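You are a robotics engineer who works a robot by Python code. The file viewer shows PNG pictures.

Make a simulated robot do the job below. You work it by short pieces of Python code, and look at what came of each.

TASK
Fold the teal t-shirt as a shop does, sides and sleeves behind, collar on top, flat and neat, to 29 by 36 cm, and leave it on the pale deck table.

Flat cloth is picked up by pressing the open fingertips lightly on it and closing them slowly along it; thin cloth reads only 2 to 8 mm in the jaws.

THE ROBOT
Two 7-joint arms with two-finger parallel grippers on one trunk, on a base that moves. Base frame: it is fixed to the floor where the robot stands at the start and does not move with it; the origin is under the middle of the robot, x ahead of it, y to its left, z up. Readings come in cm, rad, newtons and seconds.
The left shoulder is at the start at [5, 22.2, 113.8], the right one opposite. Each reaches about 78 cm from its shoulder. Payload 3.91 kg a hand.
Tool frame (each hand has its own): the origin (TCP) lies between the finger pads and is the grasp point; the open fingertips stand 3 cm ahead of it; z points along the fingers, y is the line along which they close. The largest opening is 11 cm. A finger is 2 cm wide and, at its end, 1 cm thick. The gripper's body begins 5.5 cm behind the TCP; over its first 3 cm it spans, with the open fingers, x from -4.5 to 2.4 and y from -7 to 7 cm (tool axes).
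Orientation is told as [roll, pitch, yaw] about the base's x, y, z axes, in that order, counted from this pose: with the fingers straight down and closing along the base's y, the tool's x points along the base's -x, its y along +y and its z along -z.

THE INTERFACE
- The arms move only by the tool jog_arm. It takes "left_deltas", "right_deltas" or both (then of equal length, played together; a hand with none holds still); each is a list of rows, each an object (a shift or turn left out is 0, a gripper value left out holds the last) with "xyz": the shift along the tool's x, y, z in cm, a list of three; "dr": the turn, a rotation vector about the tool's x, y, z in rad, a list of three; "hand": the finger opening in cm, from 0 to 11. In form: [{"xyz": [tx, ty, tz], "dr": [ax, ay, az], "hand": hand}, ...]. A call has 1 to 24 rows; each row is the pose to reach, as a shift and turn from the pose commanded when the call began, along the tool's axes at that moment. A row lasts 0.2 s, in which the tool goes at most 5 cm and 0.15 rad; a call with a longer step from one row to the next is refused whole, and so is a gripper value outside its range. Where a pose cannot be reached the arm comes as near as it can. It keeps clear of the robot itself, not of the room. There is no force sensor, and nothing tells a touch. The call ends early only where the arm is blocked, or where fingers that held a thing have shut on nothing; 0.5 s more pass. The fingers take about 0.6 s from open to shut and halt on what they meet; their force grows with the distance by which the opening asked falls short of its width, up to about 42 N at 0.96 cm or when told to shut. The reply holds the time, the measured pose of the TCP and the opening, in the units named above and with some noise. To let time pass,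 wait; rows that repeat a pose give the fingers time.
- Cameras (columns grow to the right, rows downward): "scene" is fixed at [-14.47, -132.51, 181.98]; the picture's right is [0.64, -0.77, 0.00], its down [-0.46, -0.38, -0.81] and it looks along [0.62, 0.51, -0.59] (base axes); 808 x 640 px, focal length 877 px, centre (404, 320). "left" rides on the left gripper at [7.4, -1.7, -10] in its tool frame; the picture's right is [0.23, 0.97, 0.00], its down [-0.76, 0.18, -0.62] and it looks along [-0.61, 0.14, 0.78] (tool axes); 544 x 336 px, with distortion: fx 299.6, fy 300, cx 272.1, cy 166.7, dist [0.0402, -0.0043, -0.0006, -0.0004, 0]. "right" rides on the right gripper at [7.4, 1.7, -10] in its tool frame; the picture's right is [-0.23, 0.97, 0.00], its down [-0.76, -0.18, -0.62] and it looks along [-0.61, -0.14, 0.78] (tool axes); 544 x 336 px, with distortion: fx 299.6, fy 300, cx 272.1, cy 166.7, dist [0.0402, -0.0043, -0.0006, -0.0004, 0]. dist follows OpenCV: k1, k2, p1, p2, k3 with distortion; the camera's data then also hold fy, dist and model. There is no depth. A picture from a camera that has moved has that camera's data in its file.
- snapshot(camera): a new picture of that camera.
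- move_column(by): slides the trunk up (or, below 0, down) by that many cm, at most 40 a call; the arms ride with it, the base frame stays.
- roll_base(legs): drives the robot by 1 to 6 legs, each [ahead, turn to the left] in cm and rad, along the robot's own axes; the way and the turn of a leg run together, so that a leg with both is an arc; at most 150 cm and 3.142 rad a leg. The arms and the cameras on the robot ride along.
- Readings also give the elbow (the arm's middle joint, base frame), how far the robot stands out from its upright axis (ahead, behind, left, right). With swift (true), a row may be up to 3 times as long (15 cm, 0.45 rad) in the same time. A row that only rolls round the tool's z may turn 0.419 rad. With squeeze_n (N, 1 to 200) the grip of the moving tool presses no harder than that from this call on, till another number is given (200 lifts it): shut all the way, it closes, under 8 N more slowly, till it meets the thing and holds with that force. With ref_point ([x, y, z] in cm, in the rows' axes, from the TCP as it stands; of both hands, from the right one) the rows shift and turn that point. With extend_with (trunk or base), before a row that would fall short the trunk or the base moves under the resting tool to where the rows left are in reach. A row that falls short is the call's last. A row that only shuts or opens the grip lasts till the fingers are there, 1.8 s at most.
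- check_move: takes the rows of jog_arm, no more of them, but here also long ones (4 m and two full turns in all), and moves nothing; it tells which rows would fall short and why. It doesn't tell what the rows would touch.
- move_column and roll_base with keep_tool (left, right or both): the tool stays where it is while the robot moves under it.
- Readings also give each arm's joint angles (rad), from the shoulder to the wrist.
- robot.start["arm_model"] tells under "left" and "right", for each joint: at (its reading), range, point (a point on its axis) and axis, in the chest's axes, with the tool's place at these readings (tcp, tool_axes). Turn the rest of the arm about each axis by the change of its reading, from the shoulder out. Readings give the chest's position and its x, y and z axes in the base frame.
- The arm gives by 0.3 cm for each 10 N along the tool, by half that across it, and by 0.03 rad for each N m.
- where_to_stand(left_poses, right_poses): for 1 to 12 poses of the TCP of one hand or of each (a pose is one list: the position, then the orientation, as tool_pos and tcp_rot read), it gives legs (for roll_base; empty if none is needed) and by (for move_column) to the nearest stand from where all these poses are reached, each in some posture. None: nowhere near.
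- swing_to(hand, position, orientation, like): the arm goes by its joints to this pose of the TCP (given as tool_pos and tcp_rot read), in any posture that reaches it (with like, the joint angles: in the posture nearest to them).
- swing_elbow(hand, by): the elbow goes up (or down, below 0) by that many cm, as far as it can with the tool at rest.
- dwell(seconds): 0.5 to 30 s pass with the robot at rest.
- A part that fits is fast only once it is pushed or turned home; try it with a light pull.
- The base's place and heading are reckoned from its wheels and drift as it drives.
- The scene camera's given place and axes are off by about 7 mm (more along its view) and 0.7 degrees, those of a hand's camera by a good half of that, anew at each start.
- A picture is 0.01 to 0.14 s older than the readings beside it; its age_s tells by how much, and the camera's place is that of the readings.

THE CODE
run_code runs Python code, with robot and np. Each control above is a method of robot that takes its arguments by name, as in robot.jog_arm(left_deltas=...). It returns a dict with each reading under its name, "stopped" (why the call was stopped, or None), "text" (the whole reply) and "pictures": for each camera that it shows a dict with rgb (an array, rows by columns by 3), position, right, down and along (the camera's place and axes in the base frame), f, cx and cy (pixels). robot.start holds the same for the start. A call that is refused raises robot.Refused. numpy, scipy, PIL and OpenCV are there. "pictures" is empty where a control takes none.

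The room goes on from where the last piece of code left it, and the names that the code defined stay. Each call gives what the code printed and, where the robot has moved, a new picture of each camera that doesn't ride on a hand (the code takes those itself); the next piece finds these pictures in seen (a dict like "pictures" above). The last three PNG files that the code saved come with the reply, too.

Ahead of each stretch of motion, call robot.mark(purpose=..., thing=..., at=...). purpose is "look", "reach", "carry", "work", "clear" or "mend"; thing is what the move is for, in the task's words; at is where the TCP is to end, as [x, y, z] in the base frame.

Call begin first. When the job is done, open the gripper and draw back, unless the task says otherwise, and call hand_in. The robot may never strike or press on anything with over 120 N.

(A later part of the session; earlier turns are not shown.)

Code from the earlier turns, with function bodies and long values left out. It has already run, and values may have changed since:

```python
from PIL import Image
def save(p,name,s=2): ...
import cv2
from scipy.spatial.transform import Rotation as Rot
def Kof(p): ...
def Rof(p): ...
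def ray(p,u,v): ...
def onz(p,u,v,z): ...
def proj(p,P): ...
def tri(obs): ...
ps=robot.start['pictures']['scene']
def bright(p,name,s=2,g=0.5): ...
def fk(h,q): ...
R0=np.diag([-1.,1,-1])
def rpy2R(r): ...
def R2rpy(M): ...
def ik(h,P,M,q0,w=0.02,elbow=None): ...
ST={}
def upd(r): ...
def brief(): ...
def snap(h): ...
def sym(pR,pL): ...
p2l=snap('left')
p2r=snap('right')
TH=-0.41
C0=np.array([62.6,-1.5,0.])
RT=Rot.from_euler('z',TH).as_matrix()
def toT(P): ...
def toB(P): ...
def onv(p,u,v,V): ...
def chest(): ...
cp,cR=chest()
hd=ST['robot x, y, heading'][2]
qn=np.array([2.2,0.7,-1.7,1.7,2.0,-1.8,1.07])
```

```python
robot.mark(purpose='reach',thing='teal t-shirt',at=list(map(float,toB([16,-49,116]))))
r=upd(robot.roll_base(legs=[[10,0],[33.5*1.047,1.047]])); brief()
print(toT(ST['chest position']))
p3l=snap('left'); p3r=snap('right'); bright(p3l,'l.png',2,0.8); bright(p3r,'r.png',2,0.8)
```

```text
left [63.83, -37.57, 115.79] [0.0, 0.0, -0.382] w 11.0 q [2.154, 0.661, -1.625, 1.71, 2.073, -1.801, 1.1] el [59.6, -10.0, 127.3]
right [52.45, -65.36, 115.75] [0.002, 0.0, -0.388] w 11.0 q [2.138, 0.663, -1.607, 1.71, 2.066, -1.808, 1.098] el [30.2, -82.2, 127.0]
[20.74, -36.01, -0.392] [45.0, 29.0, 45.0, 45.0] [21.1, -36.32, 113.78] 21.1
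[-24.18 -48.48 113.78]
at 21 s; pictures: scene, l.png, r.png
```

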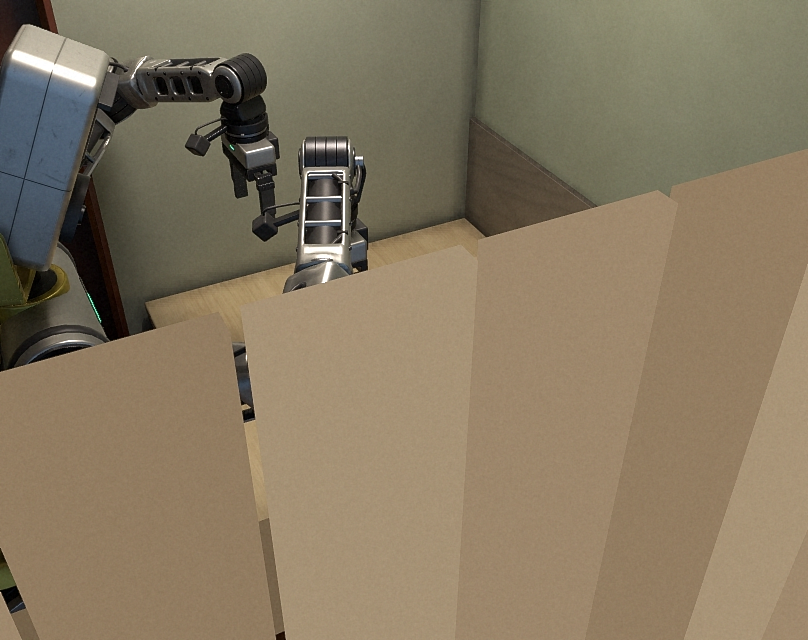

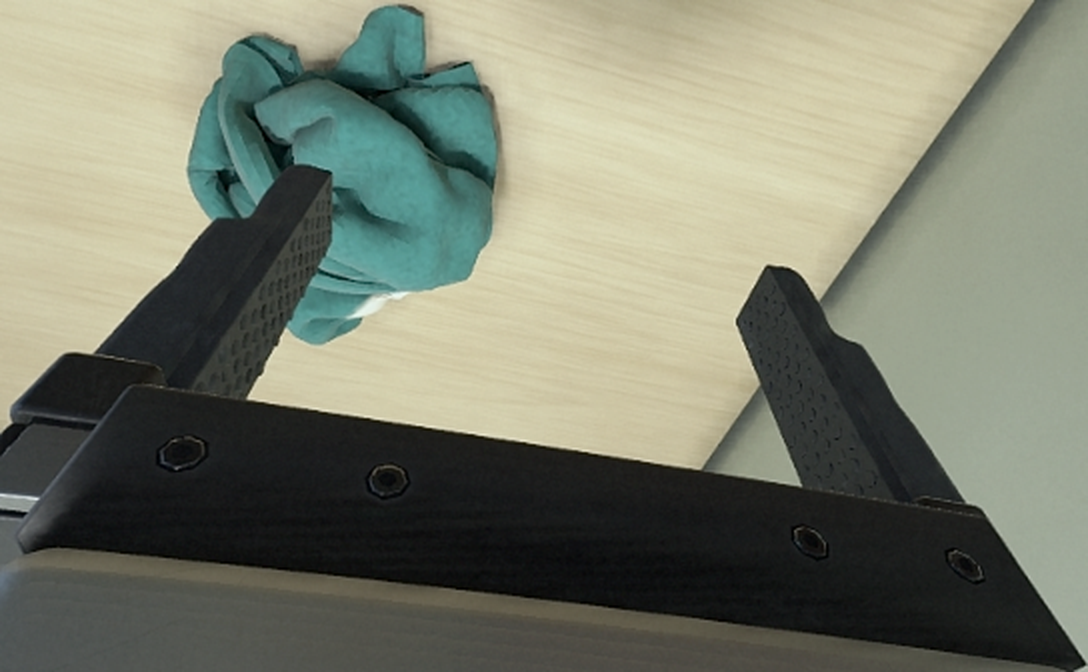

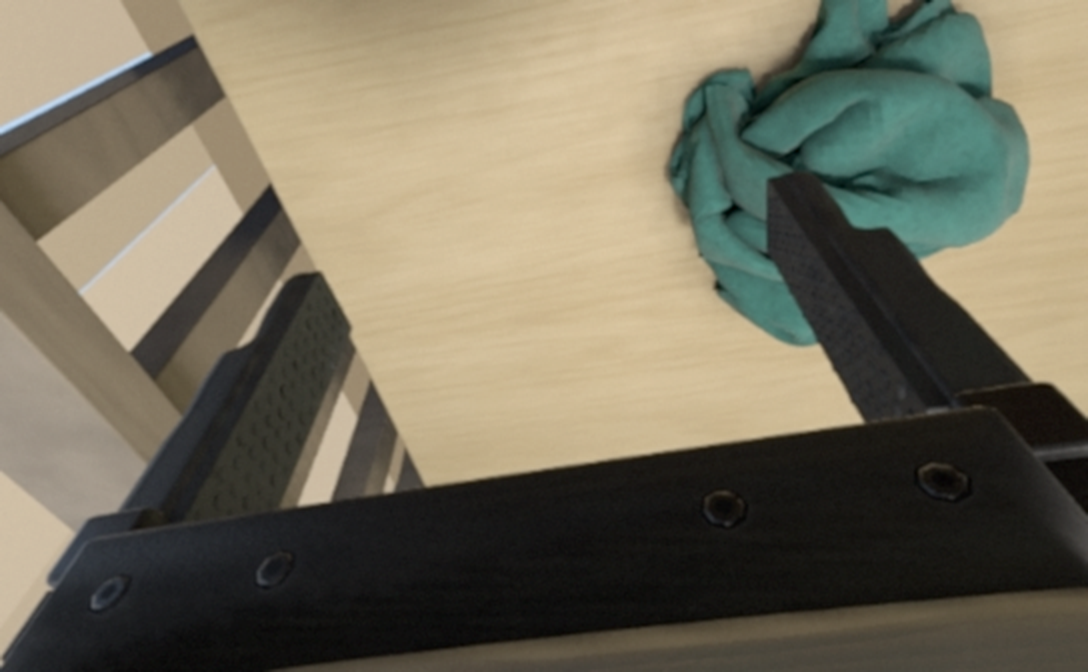

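```python
ZT=79.4
def ortho(p,z=None,ur=(-10,80),vr=(5,-95),s=10,grid=True):
    z=ZT if z is None else z
    us=np.arange(ur[1],ur[0],-1/s); vs=np.arange(vr[0],vr[1],-1/s)
    V,U=np.meshgrid(vs,us); P=toB(np.stack([U.ravel(),V.ravel(),np.full(U.size,z)],1))
    uv=proj(p,P).astype(np.float32).reshape(U.shape+(2,))
    im=cv2.remap(p['rgb'],uv[...,0],uv[...,1],cv2.INTER_CUBIC)
    if grid: im=addgrid(im,ur,vr,s)
    return im
def addgrid(im,ur,vr,s,st=5):
    im=im.copy()
    for u in range(int(np.ceil(ur[0]/st))*st,int(ur[1])+1,st):
        y=int(round((ur[1]-u)*s)); cv2.putText(im,str(u),(0,y+4),0,0.4,(255,0,0),1)
        for v in range(int(np.ceil(vr[1]/st))*st,int(vr[0])+1,st):
            x=int(round((vr[0]-v)*s)); cv2.circle(im,(x,y),2 if (u%10==0 and v%10==0) else 1,(255,0,0),-1)
    for v in range(int(np.ceil(vr[1]/st))*st,int(vr[0])+1,st):
        x=int(round((vr[0]-v)*s)); cv2.putText(im,str(v),(x-12,12),0,0.4,(255,0,0),1)
    return im
def sv(a,n): Image.fromarray(a).save(n)
sv(ortho(p3l),'a.png'); sv(ortho(p3r),'b.png')
c=np.concatenate([ortho(p,ZT+4,(15,55),(-25,-65),20) for p in (p3l,p3r)],1); sv(c,'c.png')
```

```text
at 21 s; pictures: a.png, b.png, c.png
```

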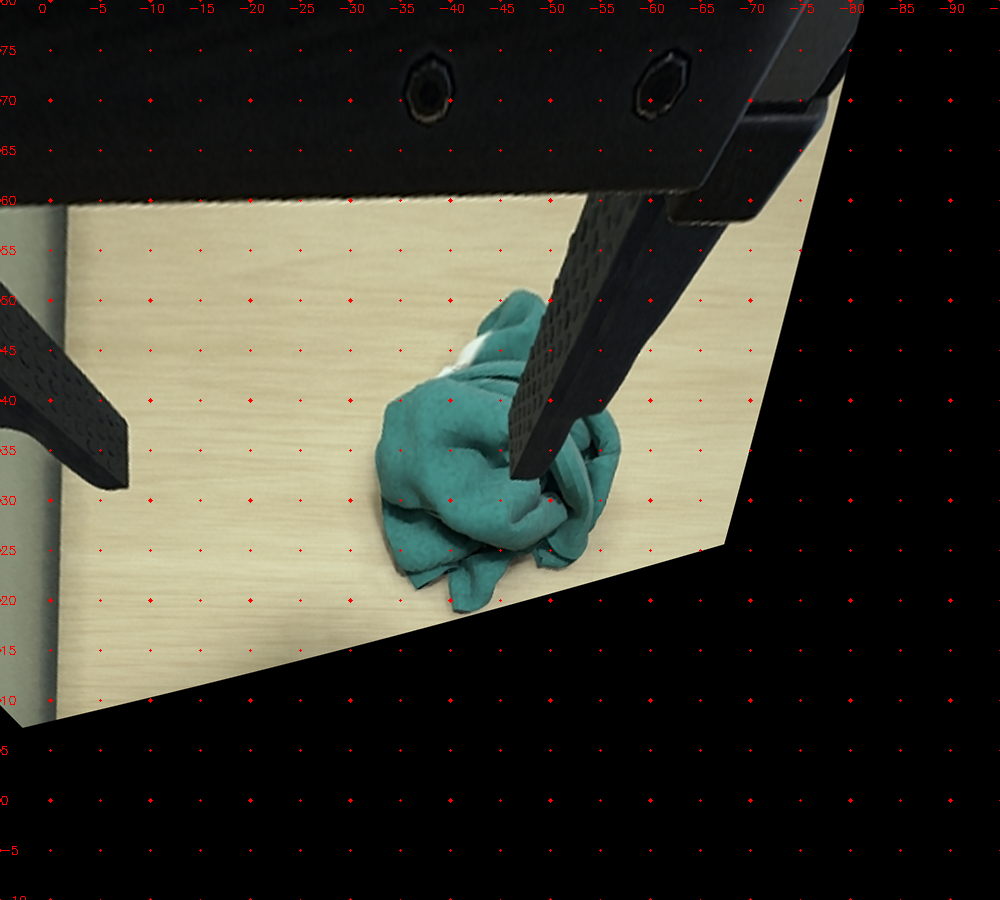

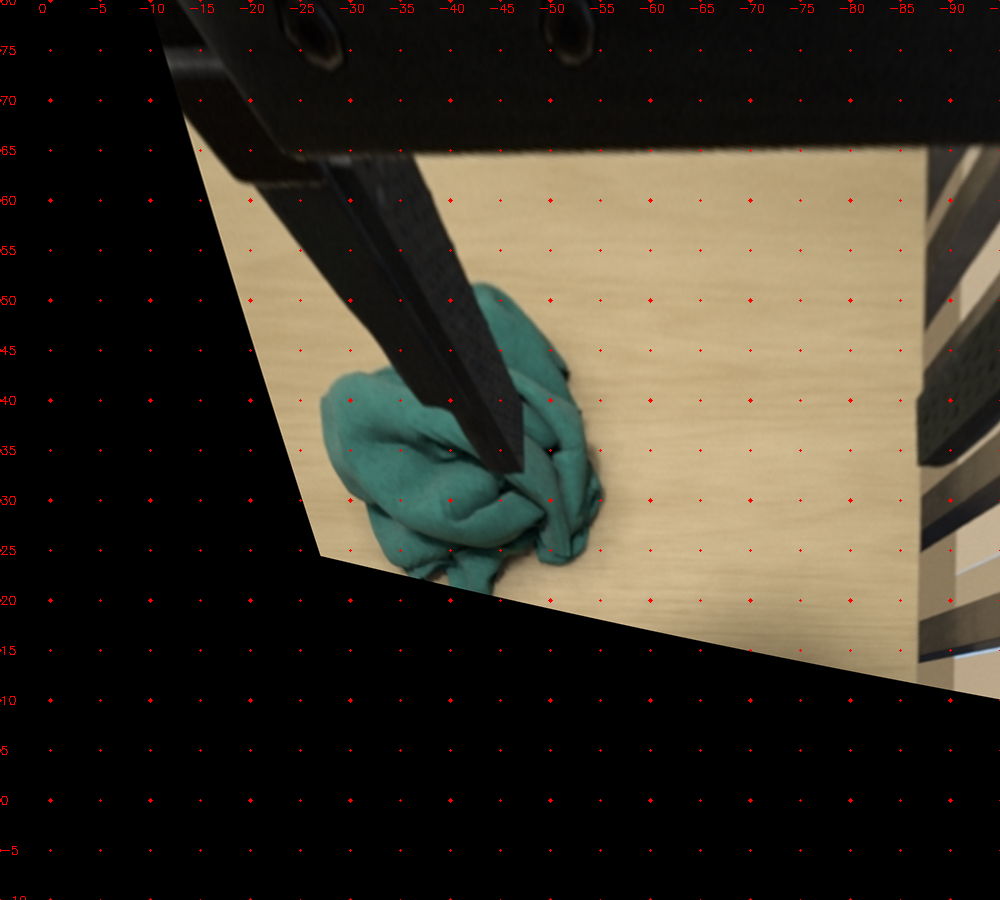

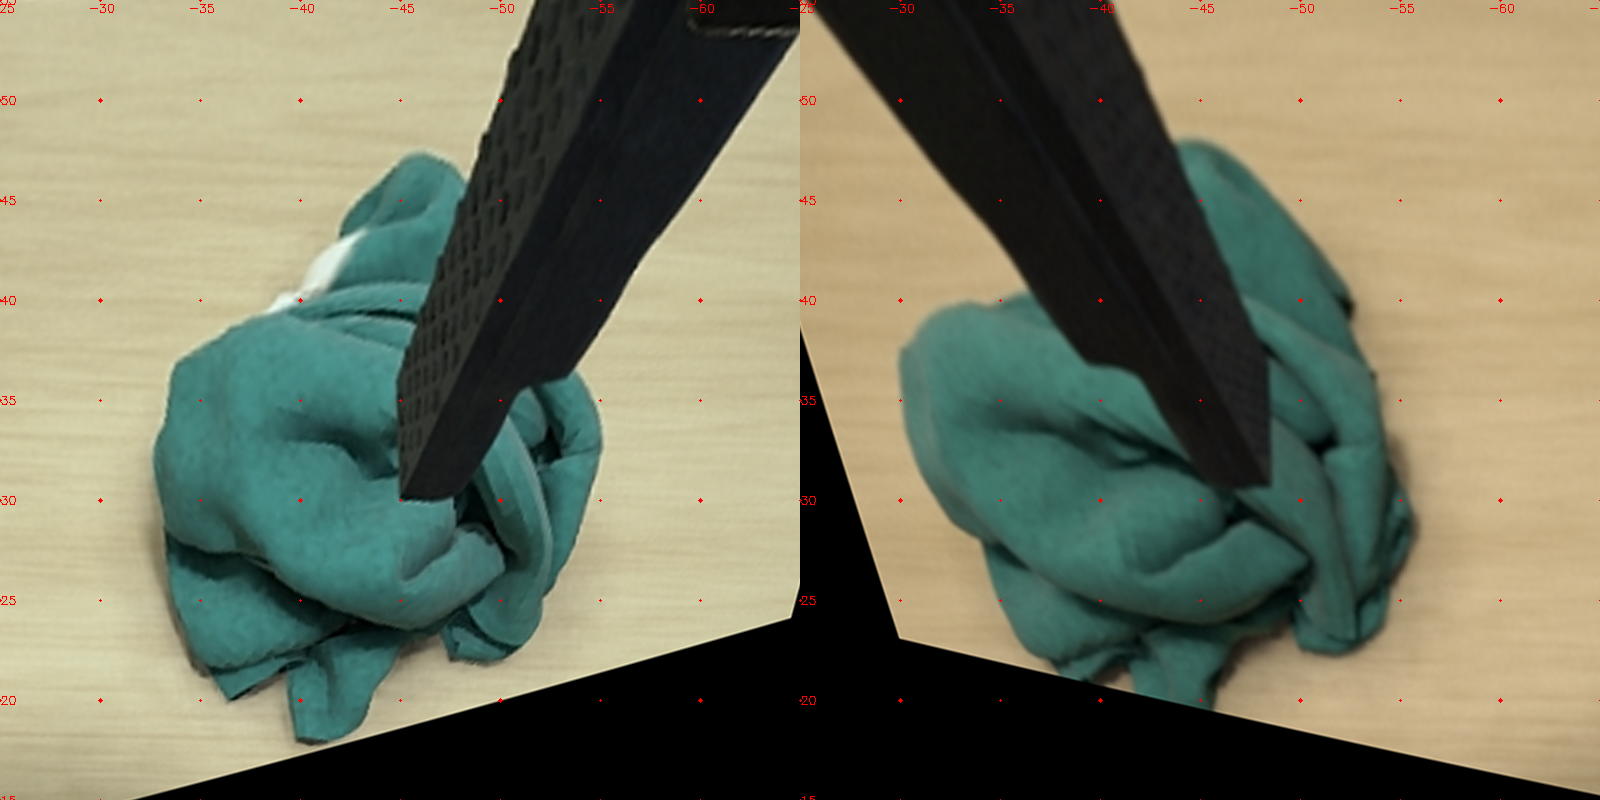

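```python
from scipy.interpolate import PchipInterpolator
from scipy.spatial.transform import Slerp
C0=toB([-0.5,-0.4,0]); TH=-0.43; RT=Rot.from_euler('z',TH).as_matrix()
def ori(yaw=0,tilt=0,side=0,spin=0):
    # table frame; tilt>0: fingers lean along the yawed +u; side>0: lean to the yawed +v; spin about the tool axis
    return (Rot.from_euler('z',yaw)*Rot.from_euler('y',-tilt)*Rot.from_euler('x',side)*Rot.from_euler('z',spin)).as_matrix()@R0
CMD={}
def meas(h): return toT(ST[h+'_tool_pos']), RT.T@rpy2R(ST[h+'_tcp_rot'])
def sync(hs=('left','right')):
    for h in hs:
        P,M=meas(h); CMD[h]=[P,M,CMD[h][2] if h in CMD else 11.]
sync()
def plan(ways,v=4.5,w=0.135,ease=True,n=None):
    # ways: {hand:[(P,M,g),...]} equal lengths; None keeps the last
    W={}
    for h,l in ways.items():
        cur=list(CMD[h]); out=[cur]
        for P,M,g in l:
            cur=[cur[0] if P is None else np.array(P,float),cur[1] if M is None else M,cur[2] if g is None else g]; out.append(cur)
        W[h]=out
    K=len(next(iter(W.values()))); vs=np.broadcast_to(v,(K-1,))
    d=[max(max(np.linalg.norm(o[i+1][0]-o[i][0])/vs[i],Rot.from_matrix(o[i+1][1]@o[i][1].T).magnitude()/w,0.3) for o in W.values()) for i in range(K-1)]
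    s=np.r_[0,np.cumsum(d)]
    N=n or int(np.ceil(s[-1]+(1.5 if ease else 0)))
    while True:
        wt=np.ones(N)
        if ease and N>=4: wt[0]=wt[-1]=0.45; 
        if ease and N>=7: wt[1]=wt[-2]=0.85
        t=np.minimum(np.cumsum(wt)/wt.sum()*s[-1],s[-1]); T={}; ok=True
        for h,o in W.items():
            Ps=PchipInterpolator(s,np.array([a[0] for a in o]))(t); Ms=Slerp(s,Rot.from_matrix([a[1] for a in o]))(t); gs=np.interp(t,s,[a[2] for a in o])
            T[h]=[(Ps[i],Ms[i].as_matrix(),float(gs[i])) for i in range(N)]
            a=[CMD[h]]+T[h]
            for i in range(N):
                if np.linalg.norm(a[i+1][0]-a[i][0])>4.95 or Rot.from_matrix(a[i+1][1]@a[i][1].T).magnitude()>0.148: ok=False
        if ok or n: return T
        N+=1
def rows(h,tr):
    P0,M0,_=CMD[h]
    return [dict(xyz=[float(x) for x in M0.T@(P-P0)],dr=[float(x) for x in Rot.from_matrix(M0.T@M).as_rotvec()],hand=float(np.clip(g,0,11))) for P,M,g in tr]
def check(T,step=None):
    N=len(next(iter(T.values()))); idx=np.unique(np.round(np.linspace(0,N-1,min(N,24))).astype(int))
    r=robot.check_move(**{h+'_deltas':rows(h,[T[h][i] for i in idx]) for h in T}); return r['text']
def run(T,**kw):
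    N=len(next(iter(T.values()))); nc=int(np.ceil(N/24)); b=np.round(np.linspace(0,N,nc+1)).astype(int)
    for i in range(nc):
        r=upd(robot.jog_arm(**{h+'_deltas':rows(h,T[h][b[i]:b[i+1]]) for h in T},**kw)); bad=False
        for h in T:
            CMD[h]=list(T[h][b[i+1]-1]); P,M=meas(h)
            e=np.linalg.norm(P-CMD[h][0]); ea=Rot.from_matrix(M@CMD[h][1].T).magnitude()
            if e>1.0 or ea>0.06: print('OFF',h,e,ea); bad=True
        if r.get('stopped') or bad:
            print(r['text']); sync(list(T)); return False
    return True
def go(v=4.5,w=0.135,kw={},**ways): return run(plan(ways,v,w),**kw)
def mark(purpose,thing,P): robot.mark(purpose=purpose,thing=thing,at=[float(x) for x in toB(P)])
def st():
    for h in('left','right'):
        P,M=meas(h); print(h,P,'d',P-CMD[h][0],'z',M[:,2],'w',ST[h+'_width'],'el',toT(ST[h+'_elbow']),'q',np.array(ST[h+'_joint angles']))
    print('chest',toT(ST['chest position']),round(ST['robot x, y, heading'][2]-TH,3),'t',ST['time_s'])
st()
T=plan(dict(left=[([15,-41,97],ori(0),None)],right=[([14,-68,108],ori(0.3),None)]))
print(check(T))
mark('reach','teal t-shirt',[15,-41,97]); run(T); st()
p4l=snap('left'); p4r=snap('right')
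def view(p,n,s=3,g=0.8):
    a=(255*(p['rgb'][:260]/255.)**g).astype(np.uint8)[::-1,::-1]; Image.fromarray(a).resize((544*s,260*s),Image.LANCZOS).save(n)
def px(x,y,s=3): return 543.5-(x+0.5)/s+0.0, 259.5-(y+0.5)/s
view(p4l,'l.png'); view(p4r,'r.png')
```

```text
left [ 16.65 -31.86 115.79] d [0. 0. 0.] z [ 0.  0. -1.] w 11.0 el [  1.31  -8.57 127.3 ] q [ 2.15  0.66 -1.62  1.71  2.07 -1.8   1.1 ]
right [ 17.89 -61.87 115.75] d [0. 0. 0.] z [-0.  0. -1.] w 11.0 el [  4.68 -86.45 127.  ] q [ 2.14  0.66 -1.61  1.71  2.07 -1.81  1.1 ]
chest [-22.71 -48.54 113.78] 0.038 t 21.1
every row is in reach
left [ 14.95 -41.02  96.98] d [-0.05 -0.02 -0.02] z [-0.  0. -1.] w 11.0 el [  7.45 -13.56 120.8 ] q [ 1.84  0.46 -1.8   1.92  1.77 -1.39  1.37]
right [ 13.95 -68.04 108.05] d [-0.05 -0.04  0.05] z [ 0. -0. -1.] w 11.0 el [  0.87 -93.26 121.7 ] q [ 2.01  0.97 -1.62  2.06  1.94 -1.73  0.86]
chest [-22.71 -48.54 113.83] 0.038 t 23.0
at 23 s; pictures: scene, l.png, r.png
```

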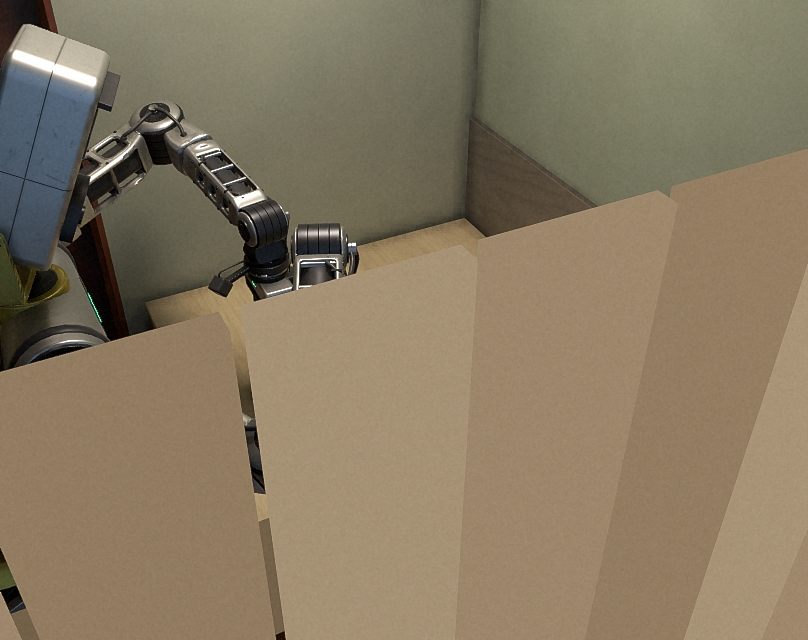

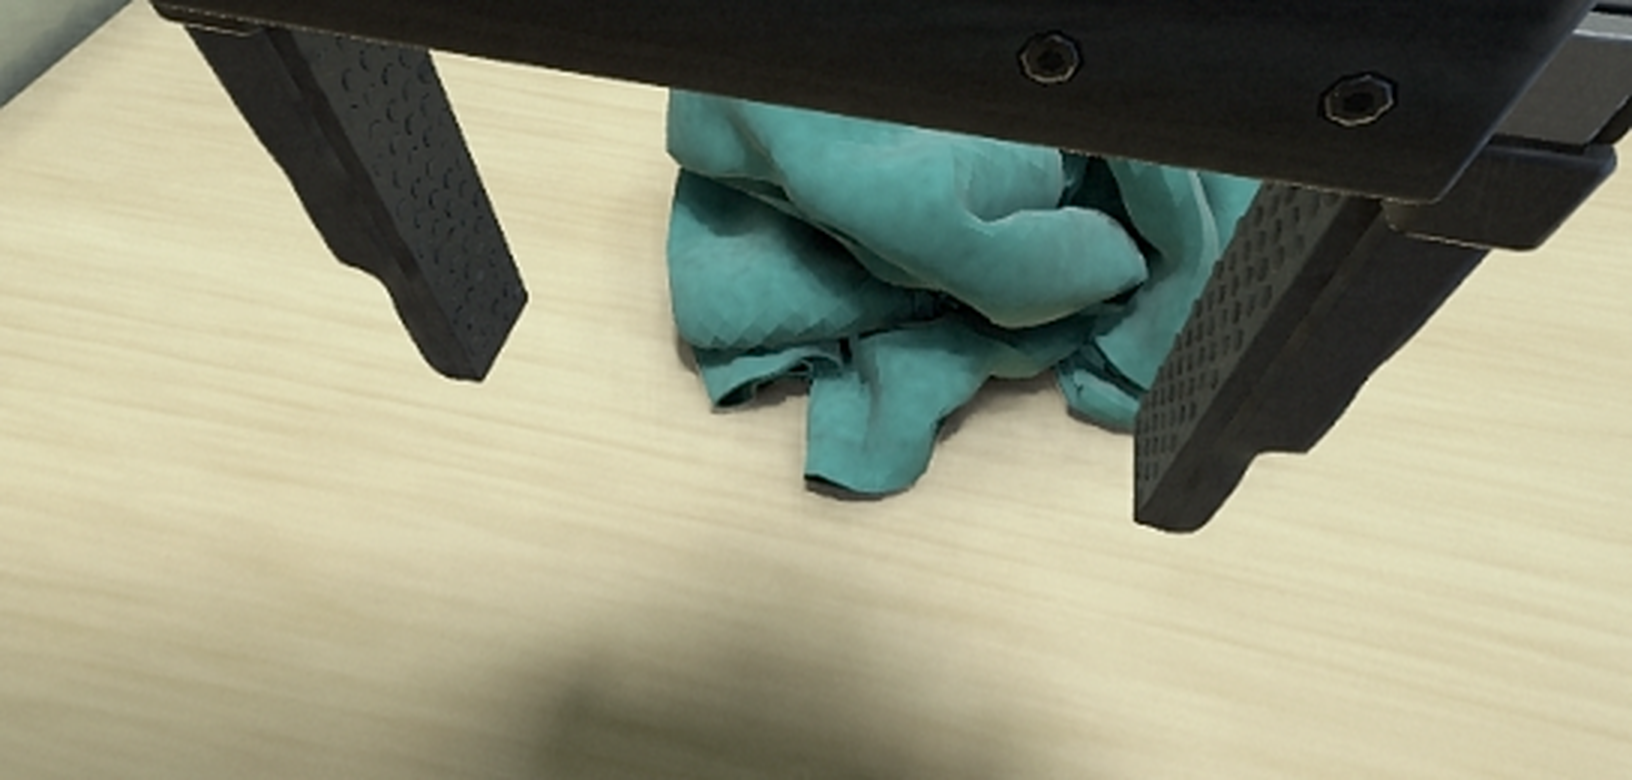

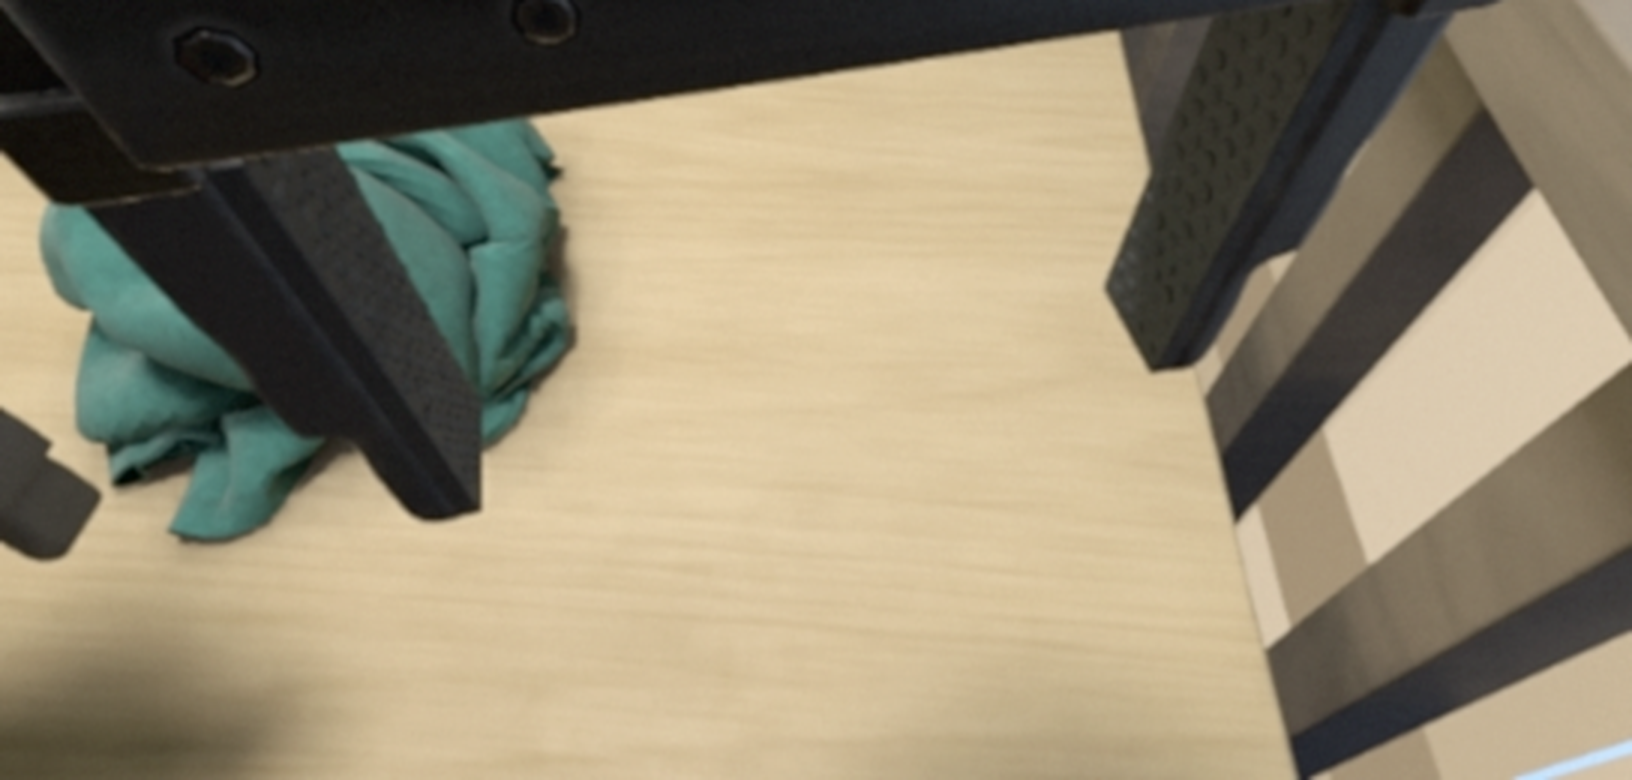

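```python
def px(x,y,s=3): return 543-((x+0.5)/s-0.5), 259-((y+0.5)/s-0.5)
def triT(obs):
    X,e=tri(obs); return toT(X),e
print(triT([(p4l,*px(806,478)),(p4r,*px(170,532)),(p3l,423/2,13/2)]))
print(triT([(p4l,*px(714,411)),(p4r,*px(114,485)),(p3l,469/2,62/2)]))
def tex(p,z,ur,vr,s=8):
    g=cv2.cvtColor(ortho(p,z,ur,vr,s,False),cv2.COLOR_RGB2GRAY).astype(np.float32)
    return cv2.GaussianBlur(g,(0,0),1.2)-cv2.GaussianBlur(g,(0,0),8)
for a,b,ur,vr in((p3l,p4l,(17,22),(-22,-33)),(p3r,p4r,(22,45),(-60,-80))):
    print([(round(z,1),round(float(np.corrcoef(tex(a,z,ur,vr).ravel(),tex(b,z,ur,vr).ravel())[0,1]),2)) for z in np.arange(77,82,0.4)])
sv(ortho(p4l,ZT+1,(10,40),(-25,-60),25),'a.png')
```

```text
(array([ 20.31, -39.47,  80.09]), [0.07, 0.33, 0.3])
(array([ 22.34, -35.81,  79.9 ]), [0.24, 0.36, 0.12])
[(np.float64(77.0), 0.05), (np.float64(77.4), 0.13), (np.float64(77.8), 0.19), (np.float64(78.2), 0.25), (np.float64(78.6), 0.22), (np.float64(79.0), 0.06), (np.float64(79.4), 0.03), (np.float64(79.8), -0.01), (np.float64(80.2), -0.05), (np.float64(80.6), -0.1), (np.float64(81.0), -0.15), (np.float64(81.4), -0.18), (np.float64(81.8), -0.19)]
[(np.float64(77.0), -0.1), (np.float64(77.4), -0.0), (np.float64(77.8), 0.12), (np.float64(78.2), 0.26), (np.float64(78.6), 0.4), (np.float64(79.0), 0.58), (np.float64(79.4), 0.75), (np.float64(79.8), 0.85), (np.float64(80.2), 0.9), (np.float64(80.6), 0.86), (np.float64(81.0), 0.76), (np.float64(81.4), 0.6), (np.float64(81.8), 0.39)]
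at 23 s; pictures: a.png
```

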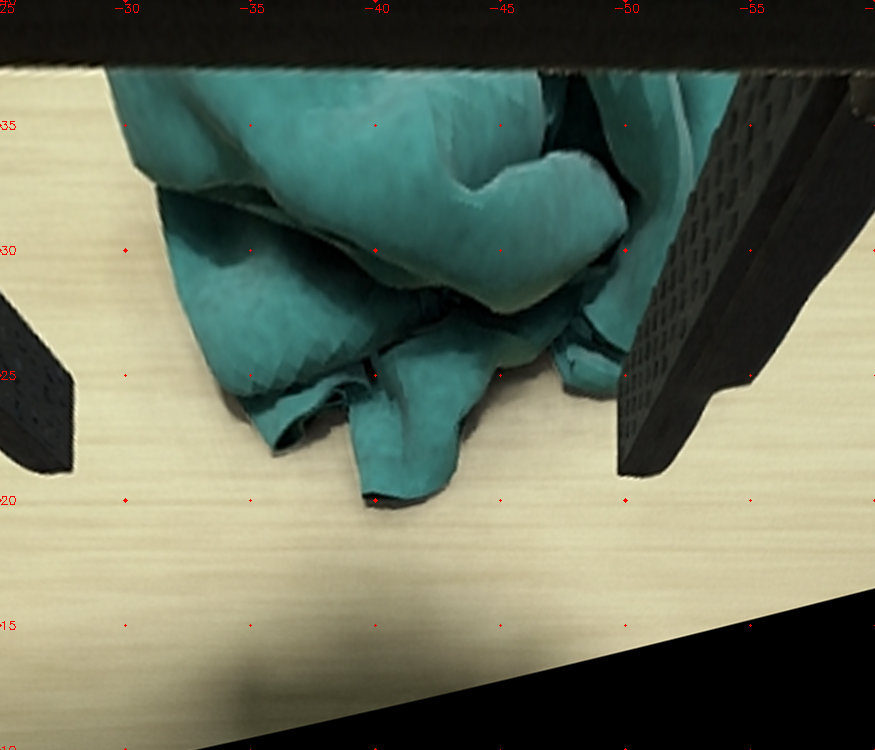

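```python
mark('reach','teal t-shirt',[21.7,-41.5,82.3])
go(v=[4,2,0.6],left=[([21.3,-41.5,88],None,6.5),([21.7,-41.5,84],None,6.0),([21.7,-41.5,82.3],None,6.0)]); st()
view(snap('left'),'l.png'); view(snap('right'),'r.png')
```

```text
left [ 21.71 -41.5   82.99] d [ 0.01 -0.    0.69] z [ 0. -0. -1.] w 5.89 el [  9.91 -17.49 112.7 ] q [ 1.56  0.31 -1.95  1.54  1.57 -1.19  1.19]
right [ 13.88 -68.01 108.03] d [-0.12 -0.01  0.03] z [ 0. -0. -1.] w 11.0 el [  0.83 -93.17 121.9 ] q [ 2.03  0.97 -1.64  2.06  1.95 -1.72  0.86]
chest [-22.82 -48.53 113.78] 0.04 t 25.1
at 25 s; pictures: scene, l.png, r.png
```

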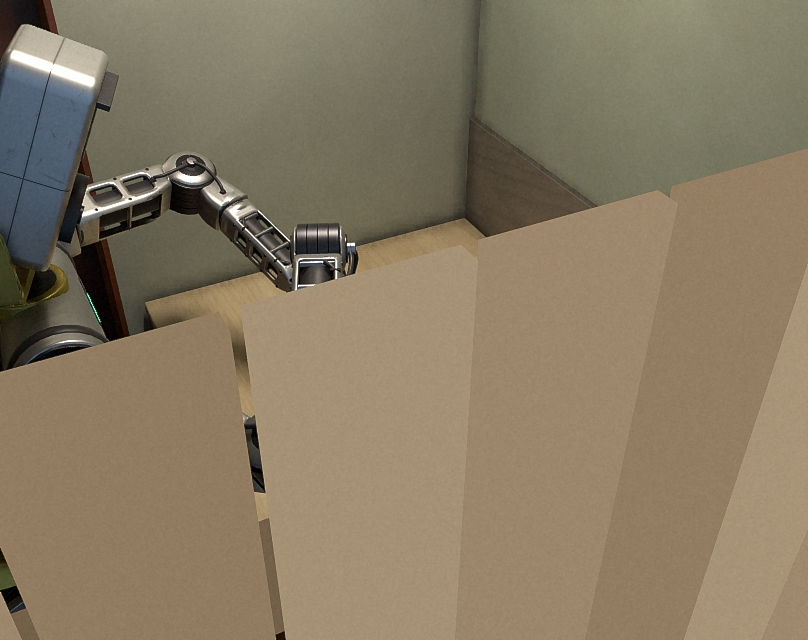

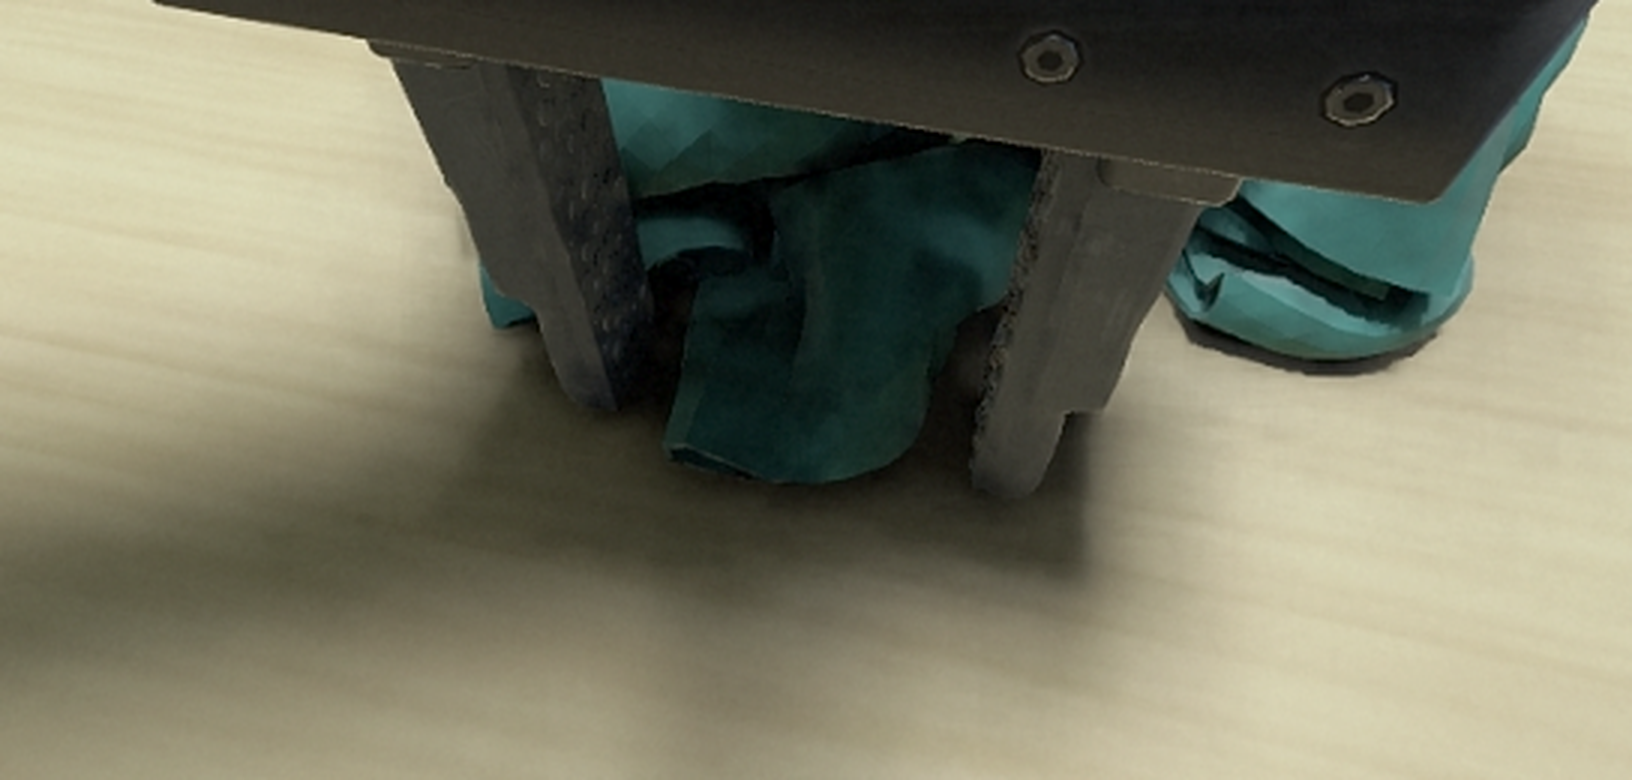

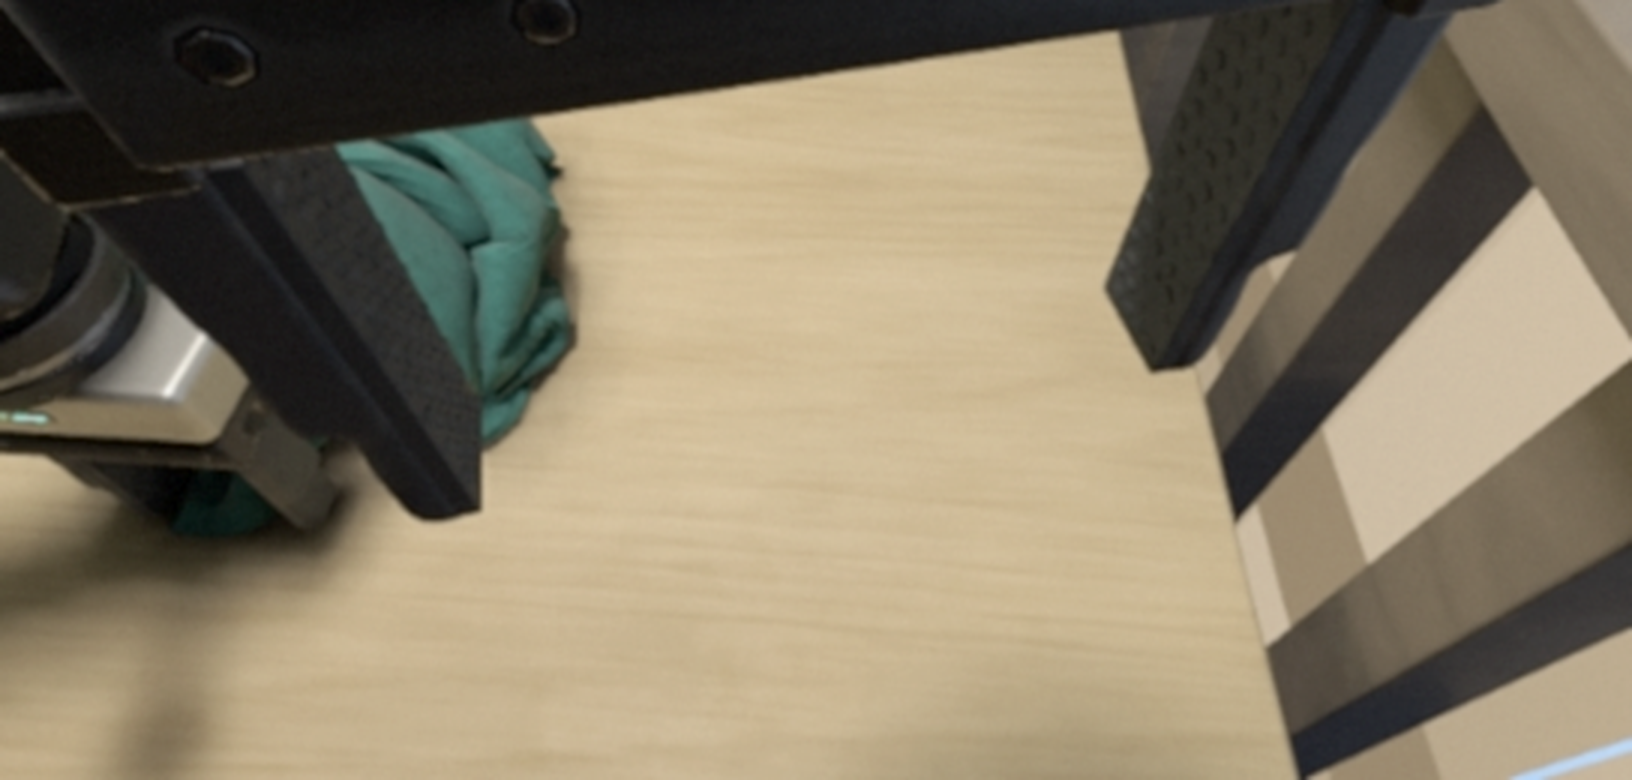

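```python
ZT=80.0
def grip(n=7,**g):
    # slow closing/opening in place; g: hand=(P or None, opening)
    return run(plan({h:[(a[0],None,a[1])] for h,a in g.items()},n=n,ease=False))
mark('work','teal t-shirt',[21.7,-41.5,83])
T={'left':[(np.array([21.7,-41.5,82.92]),CMD['left'][1],g) for g in (5.5,4.5,3.5,2.5,1.5,0.5,0,0)]}
run(T); st()
T=plan(dict(left=[([21,-41.5,100],ori(-0.1,0.1),0),([22,-41,135],ori(-0.3,1.1),0),([22,-40,160],ori(-0.4,1.75),0)],
            right=[([12,-70,109],ori(0.45,0.1),None),([10,-72,112],ori(0.7,0.3),None),([10,-72,116],ori(1.0,0.5),None)]))
print(len(T['left']),check(T))
```

```text
left [ 21.75 -41.57  82.99] d [ 0.05 -0.07  0.07] z [ 0. -0. -1.] w 0.65 el [  9.91 -17.49 112.7 ] q [ 1.56  0.31 -1.95  1.54  1.57 -1.19  1.19]
right [ 13.97 -68.02 108.01] d [-0.03 -0.02  0.01] z [ 0. -0. -1.] w 11.0 el [  0.83 -93.17 121.9 ] q [ 2.03  0.97 -1.64  2.06  1.95 -1.72  0.86]
chest [-22.73 -48.56 113.75] 0.038 t 32.5
19 every row is in reach
at 33 s; pictures: scene
```

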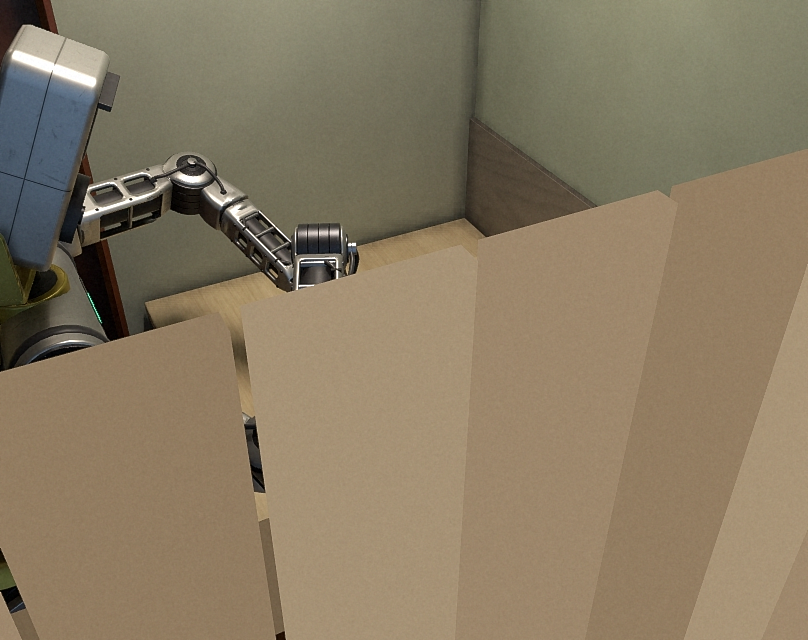

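```python
mark('work','teal t-shirt',[22,-40,160])
run(T); st()
p5l=snap('left'); p5r=snap('right'); view(p5l,'l.png',2); view(p5r,'r.png')
```

```text
left [ 21.92 -40.05 160.03] d [-0.08 -0.05  0.03] z [ 0.91 -0.38  0.17] w 0.65 el [ -2.99 -14.06 136.1 ] q [ 2.5   0.46 -1.31  1.28  1.24 -0.93  0.76]
right [ 10.02 -72.04 116.  ] d [ 0.02 -0.04 -0.  ] z [ 0.26  0.4  -0.88] w 11.0 el [ -9.89 -99.29 117.7 ] q [ 2.12  1.4  -1.39  2.19  2.13 -1.58 -0.02]
chest [-22.7  -48.55 113.74] 0.038 t 36.8
at 37 s; pictures: scene, l.png, r.png
```

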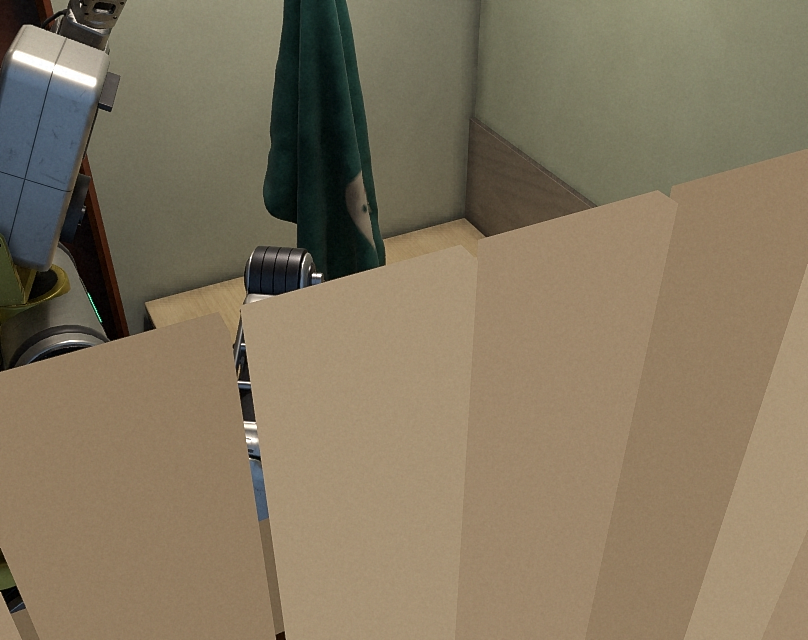

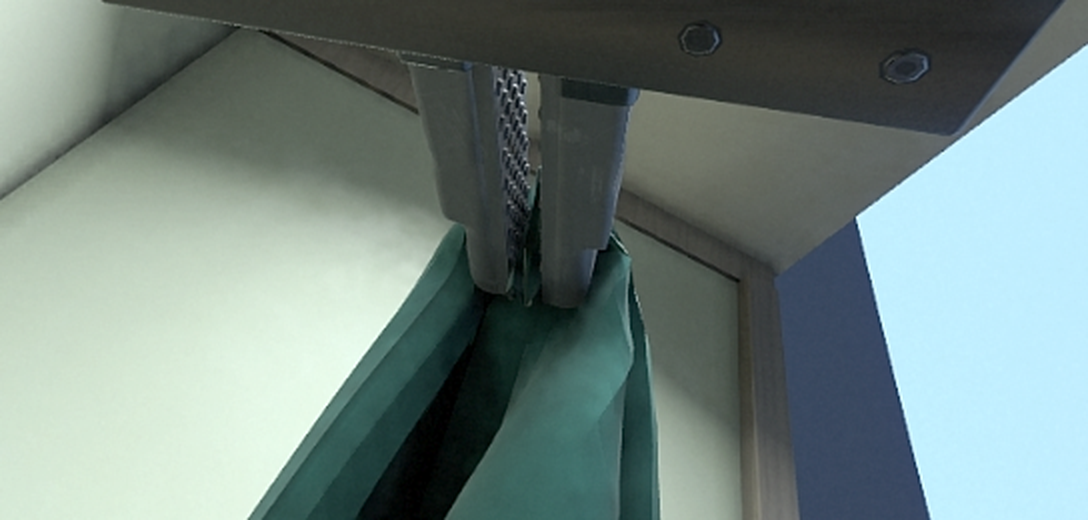

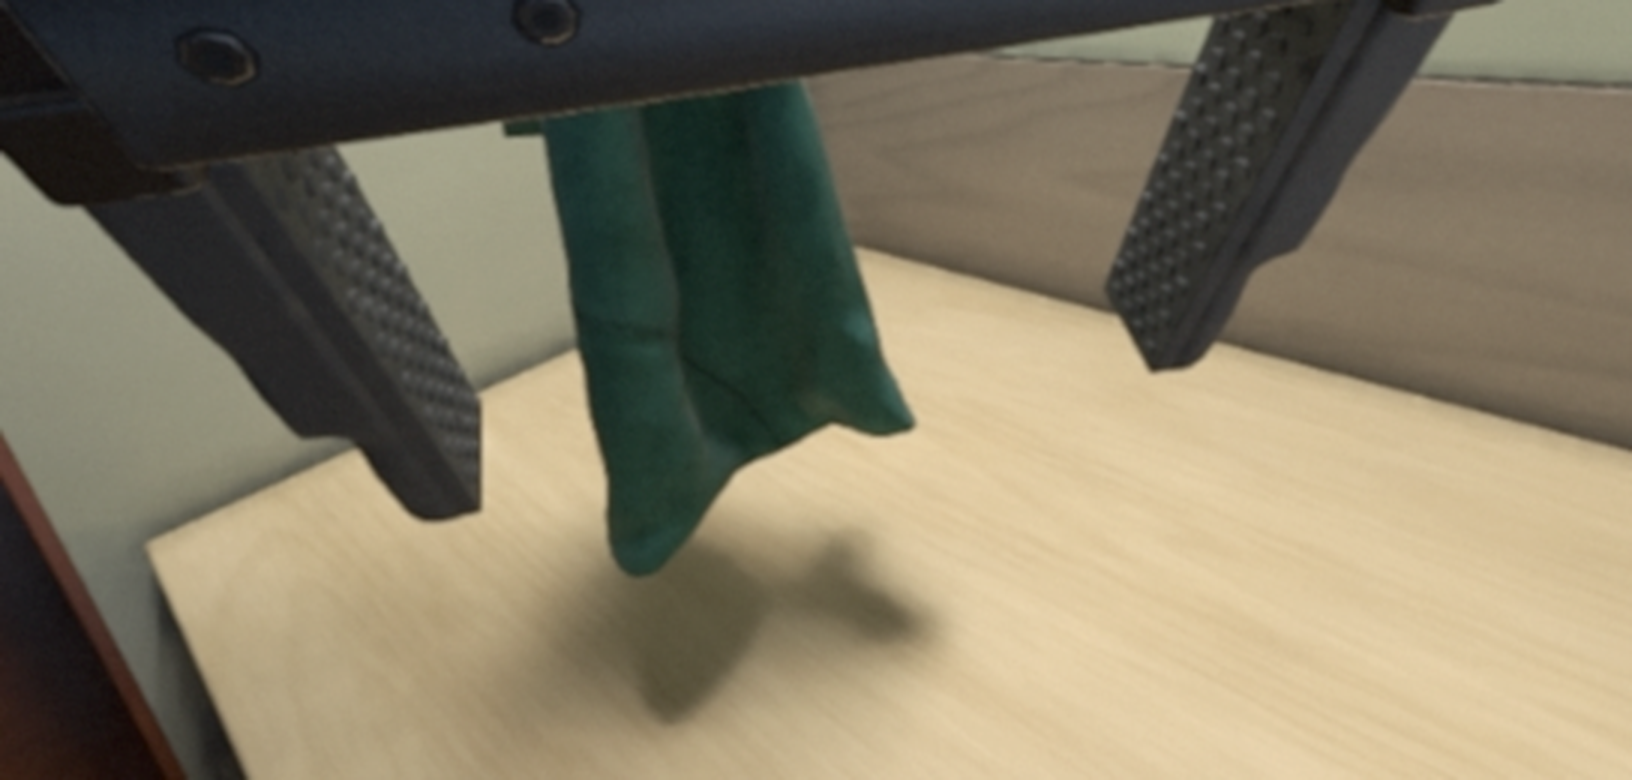

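```python
def avg(h,n=4):
    ps_=[snap(h) for i in range(n)]; p=dict(ps_[-1]); p['rgb']=np.mean([a['rgb'] for a in ps_],0).round().astype(np.uint8); return p
def crop(p,x0,y0,x1,y1,s,g=0.6,flip=False):
    a=(255*(p['rgb'][y0:y1,x0:x1]/255.)**g).astype(np.uint8)
    if flip: a=a[::-1,::-1]
    return np.array(Image.fromarray(a).resize(((x1-x0)*s,(y1-y0)*s),Image.LANCZOS))
p5s=avg('scene'); p5r=avg('right')
sv(crop(p5s,230,0,430,290,4,0.5),'a.png'); sv(crop(p5r,220,50,400,240,5,0.55,True),'b.png')
def onu(p,u,v,U):
    o,r=ray(p,u,v); o=toT(o); r=r@RT; return o+r*(U-o[0])/r[0]
for V in(-36,-42,-48): print(V,onv(p5r,*px(640,572),V),onv(p5r,*px(912,425),V),onv(p5s,270,212,V),onv(p5s,360,205,V))
print(toT(onz(p5r,*px(672,718),80)),toT(onz(p5r,*px(925,635),80)))
```

```text
-36 [ 23.48 -36.    81.51] [ 50.63 -36.    78.41] [ 17.59 -36.   115.92] [ 32.46 -36.   113.58]
-42 [ 20.65 -42.    86.87] [ 44.14 -42.    84.19] [ 15.89 -42.   119.38] [ 29.98 -42.   117.15]
-48 [ 17.82 -48.    92.23] [ 37.64 -48.    89.96] [ 14.19 -48.   122.83] [ 27.5  -48.   120.73]
[ 18.83 -45.66  80.  ] [ 32.29 -52.63  80.  ]
at 43 s; pictures: a.png, b.png
```

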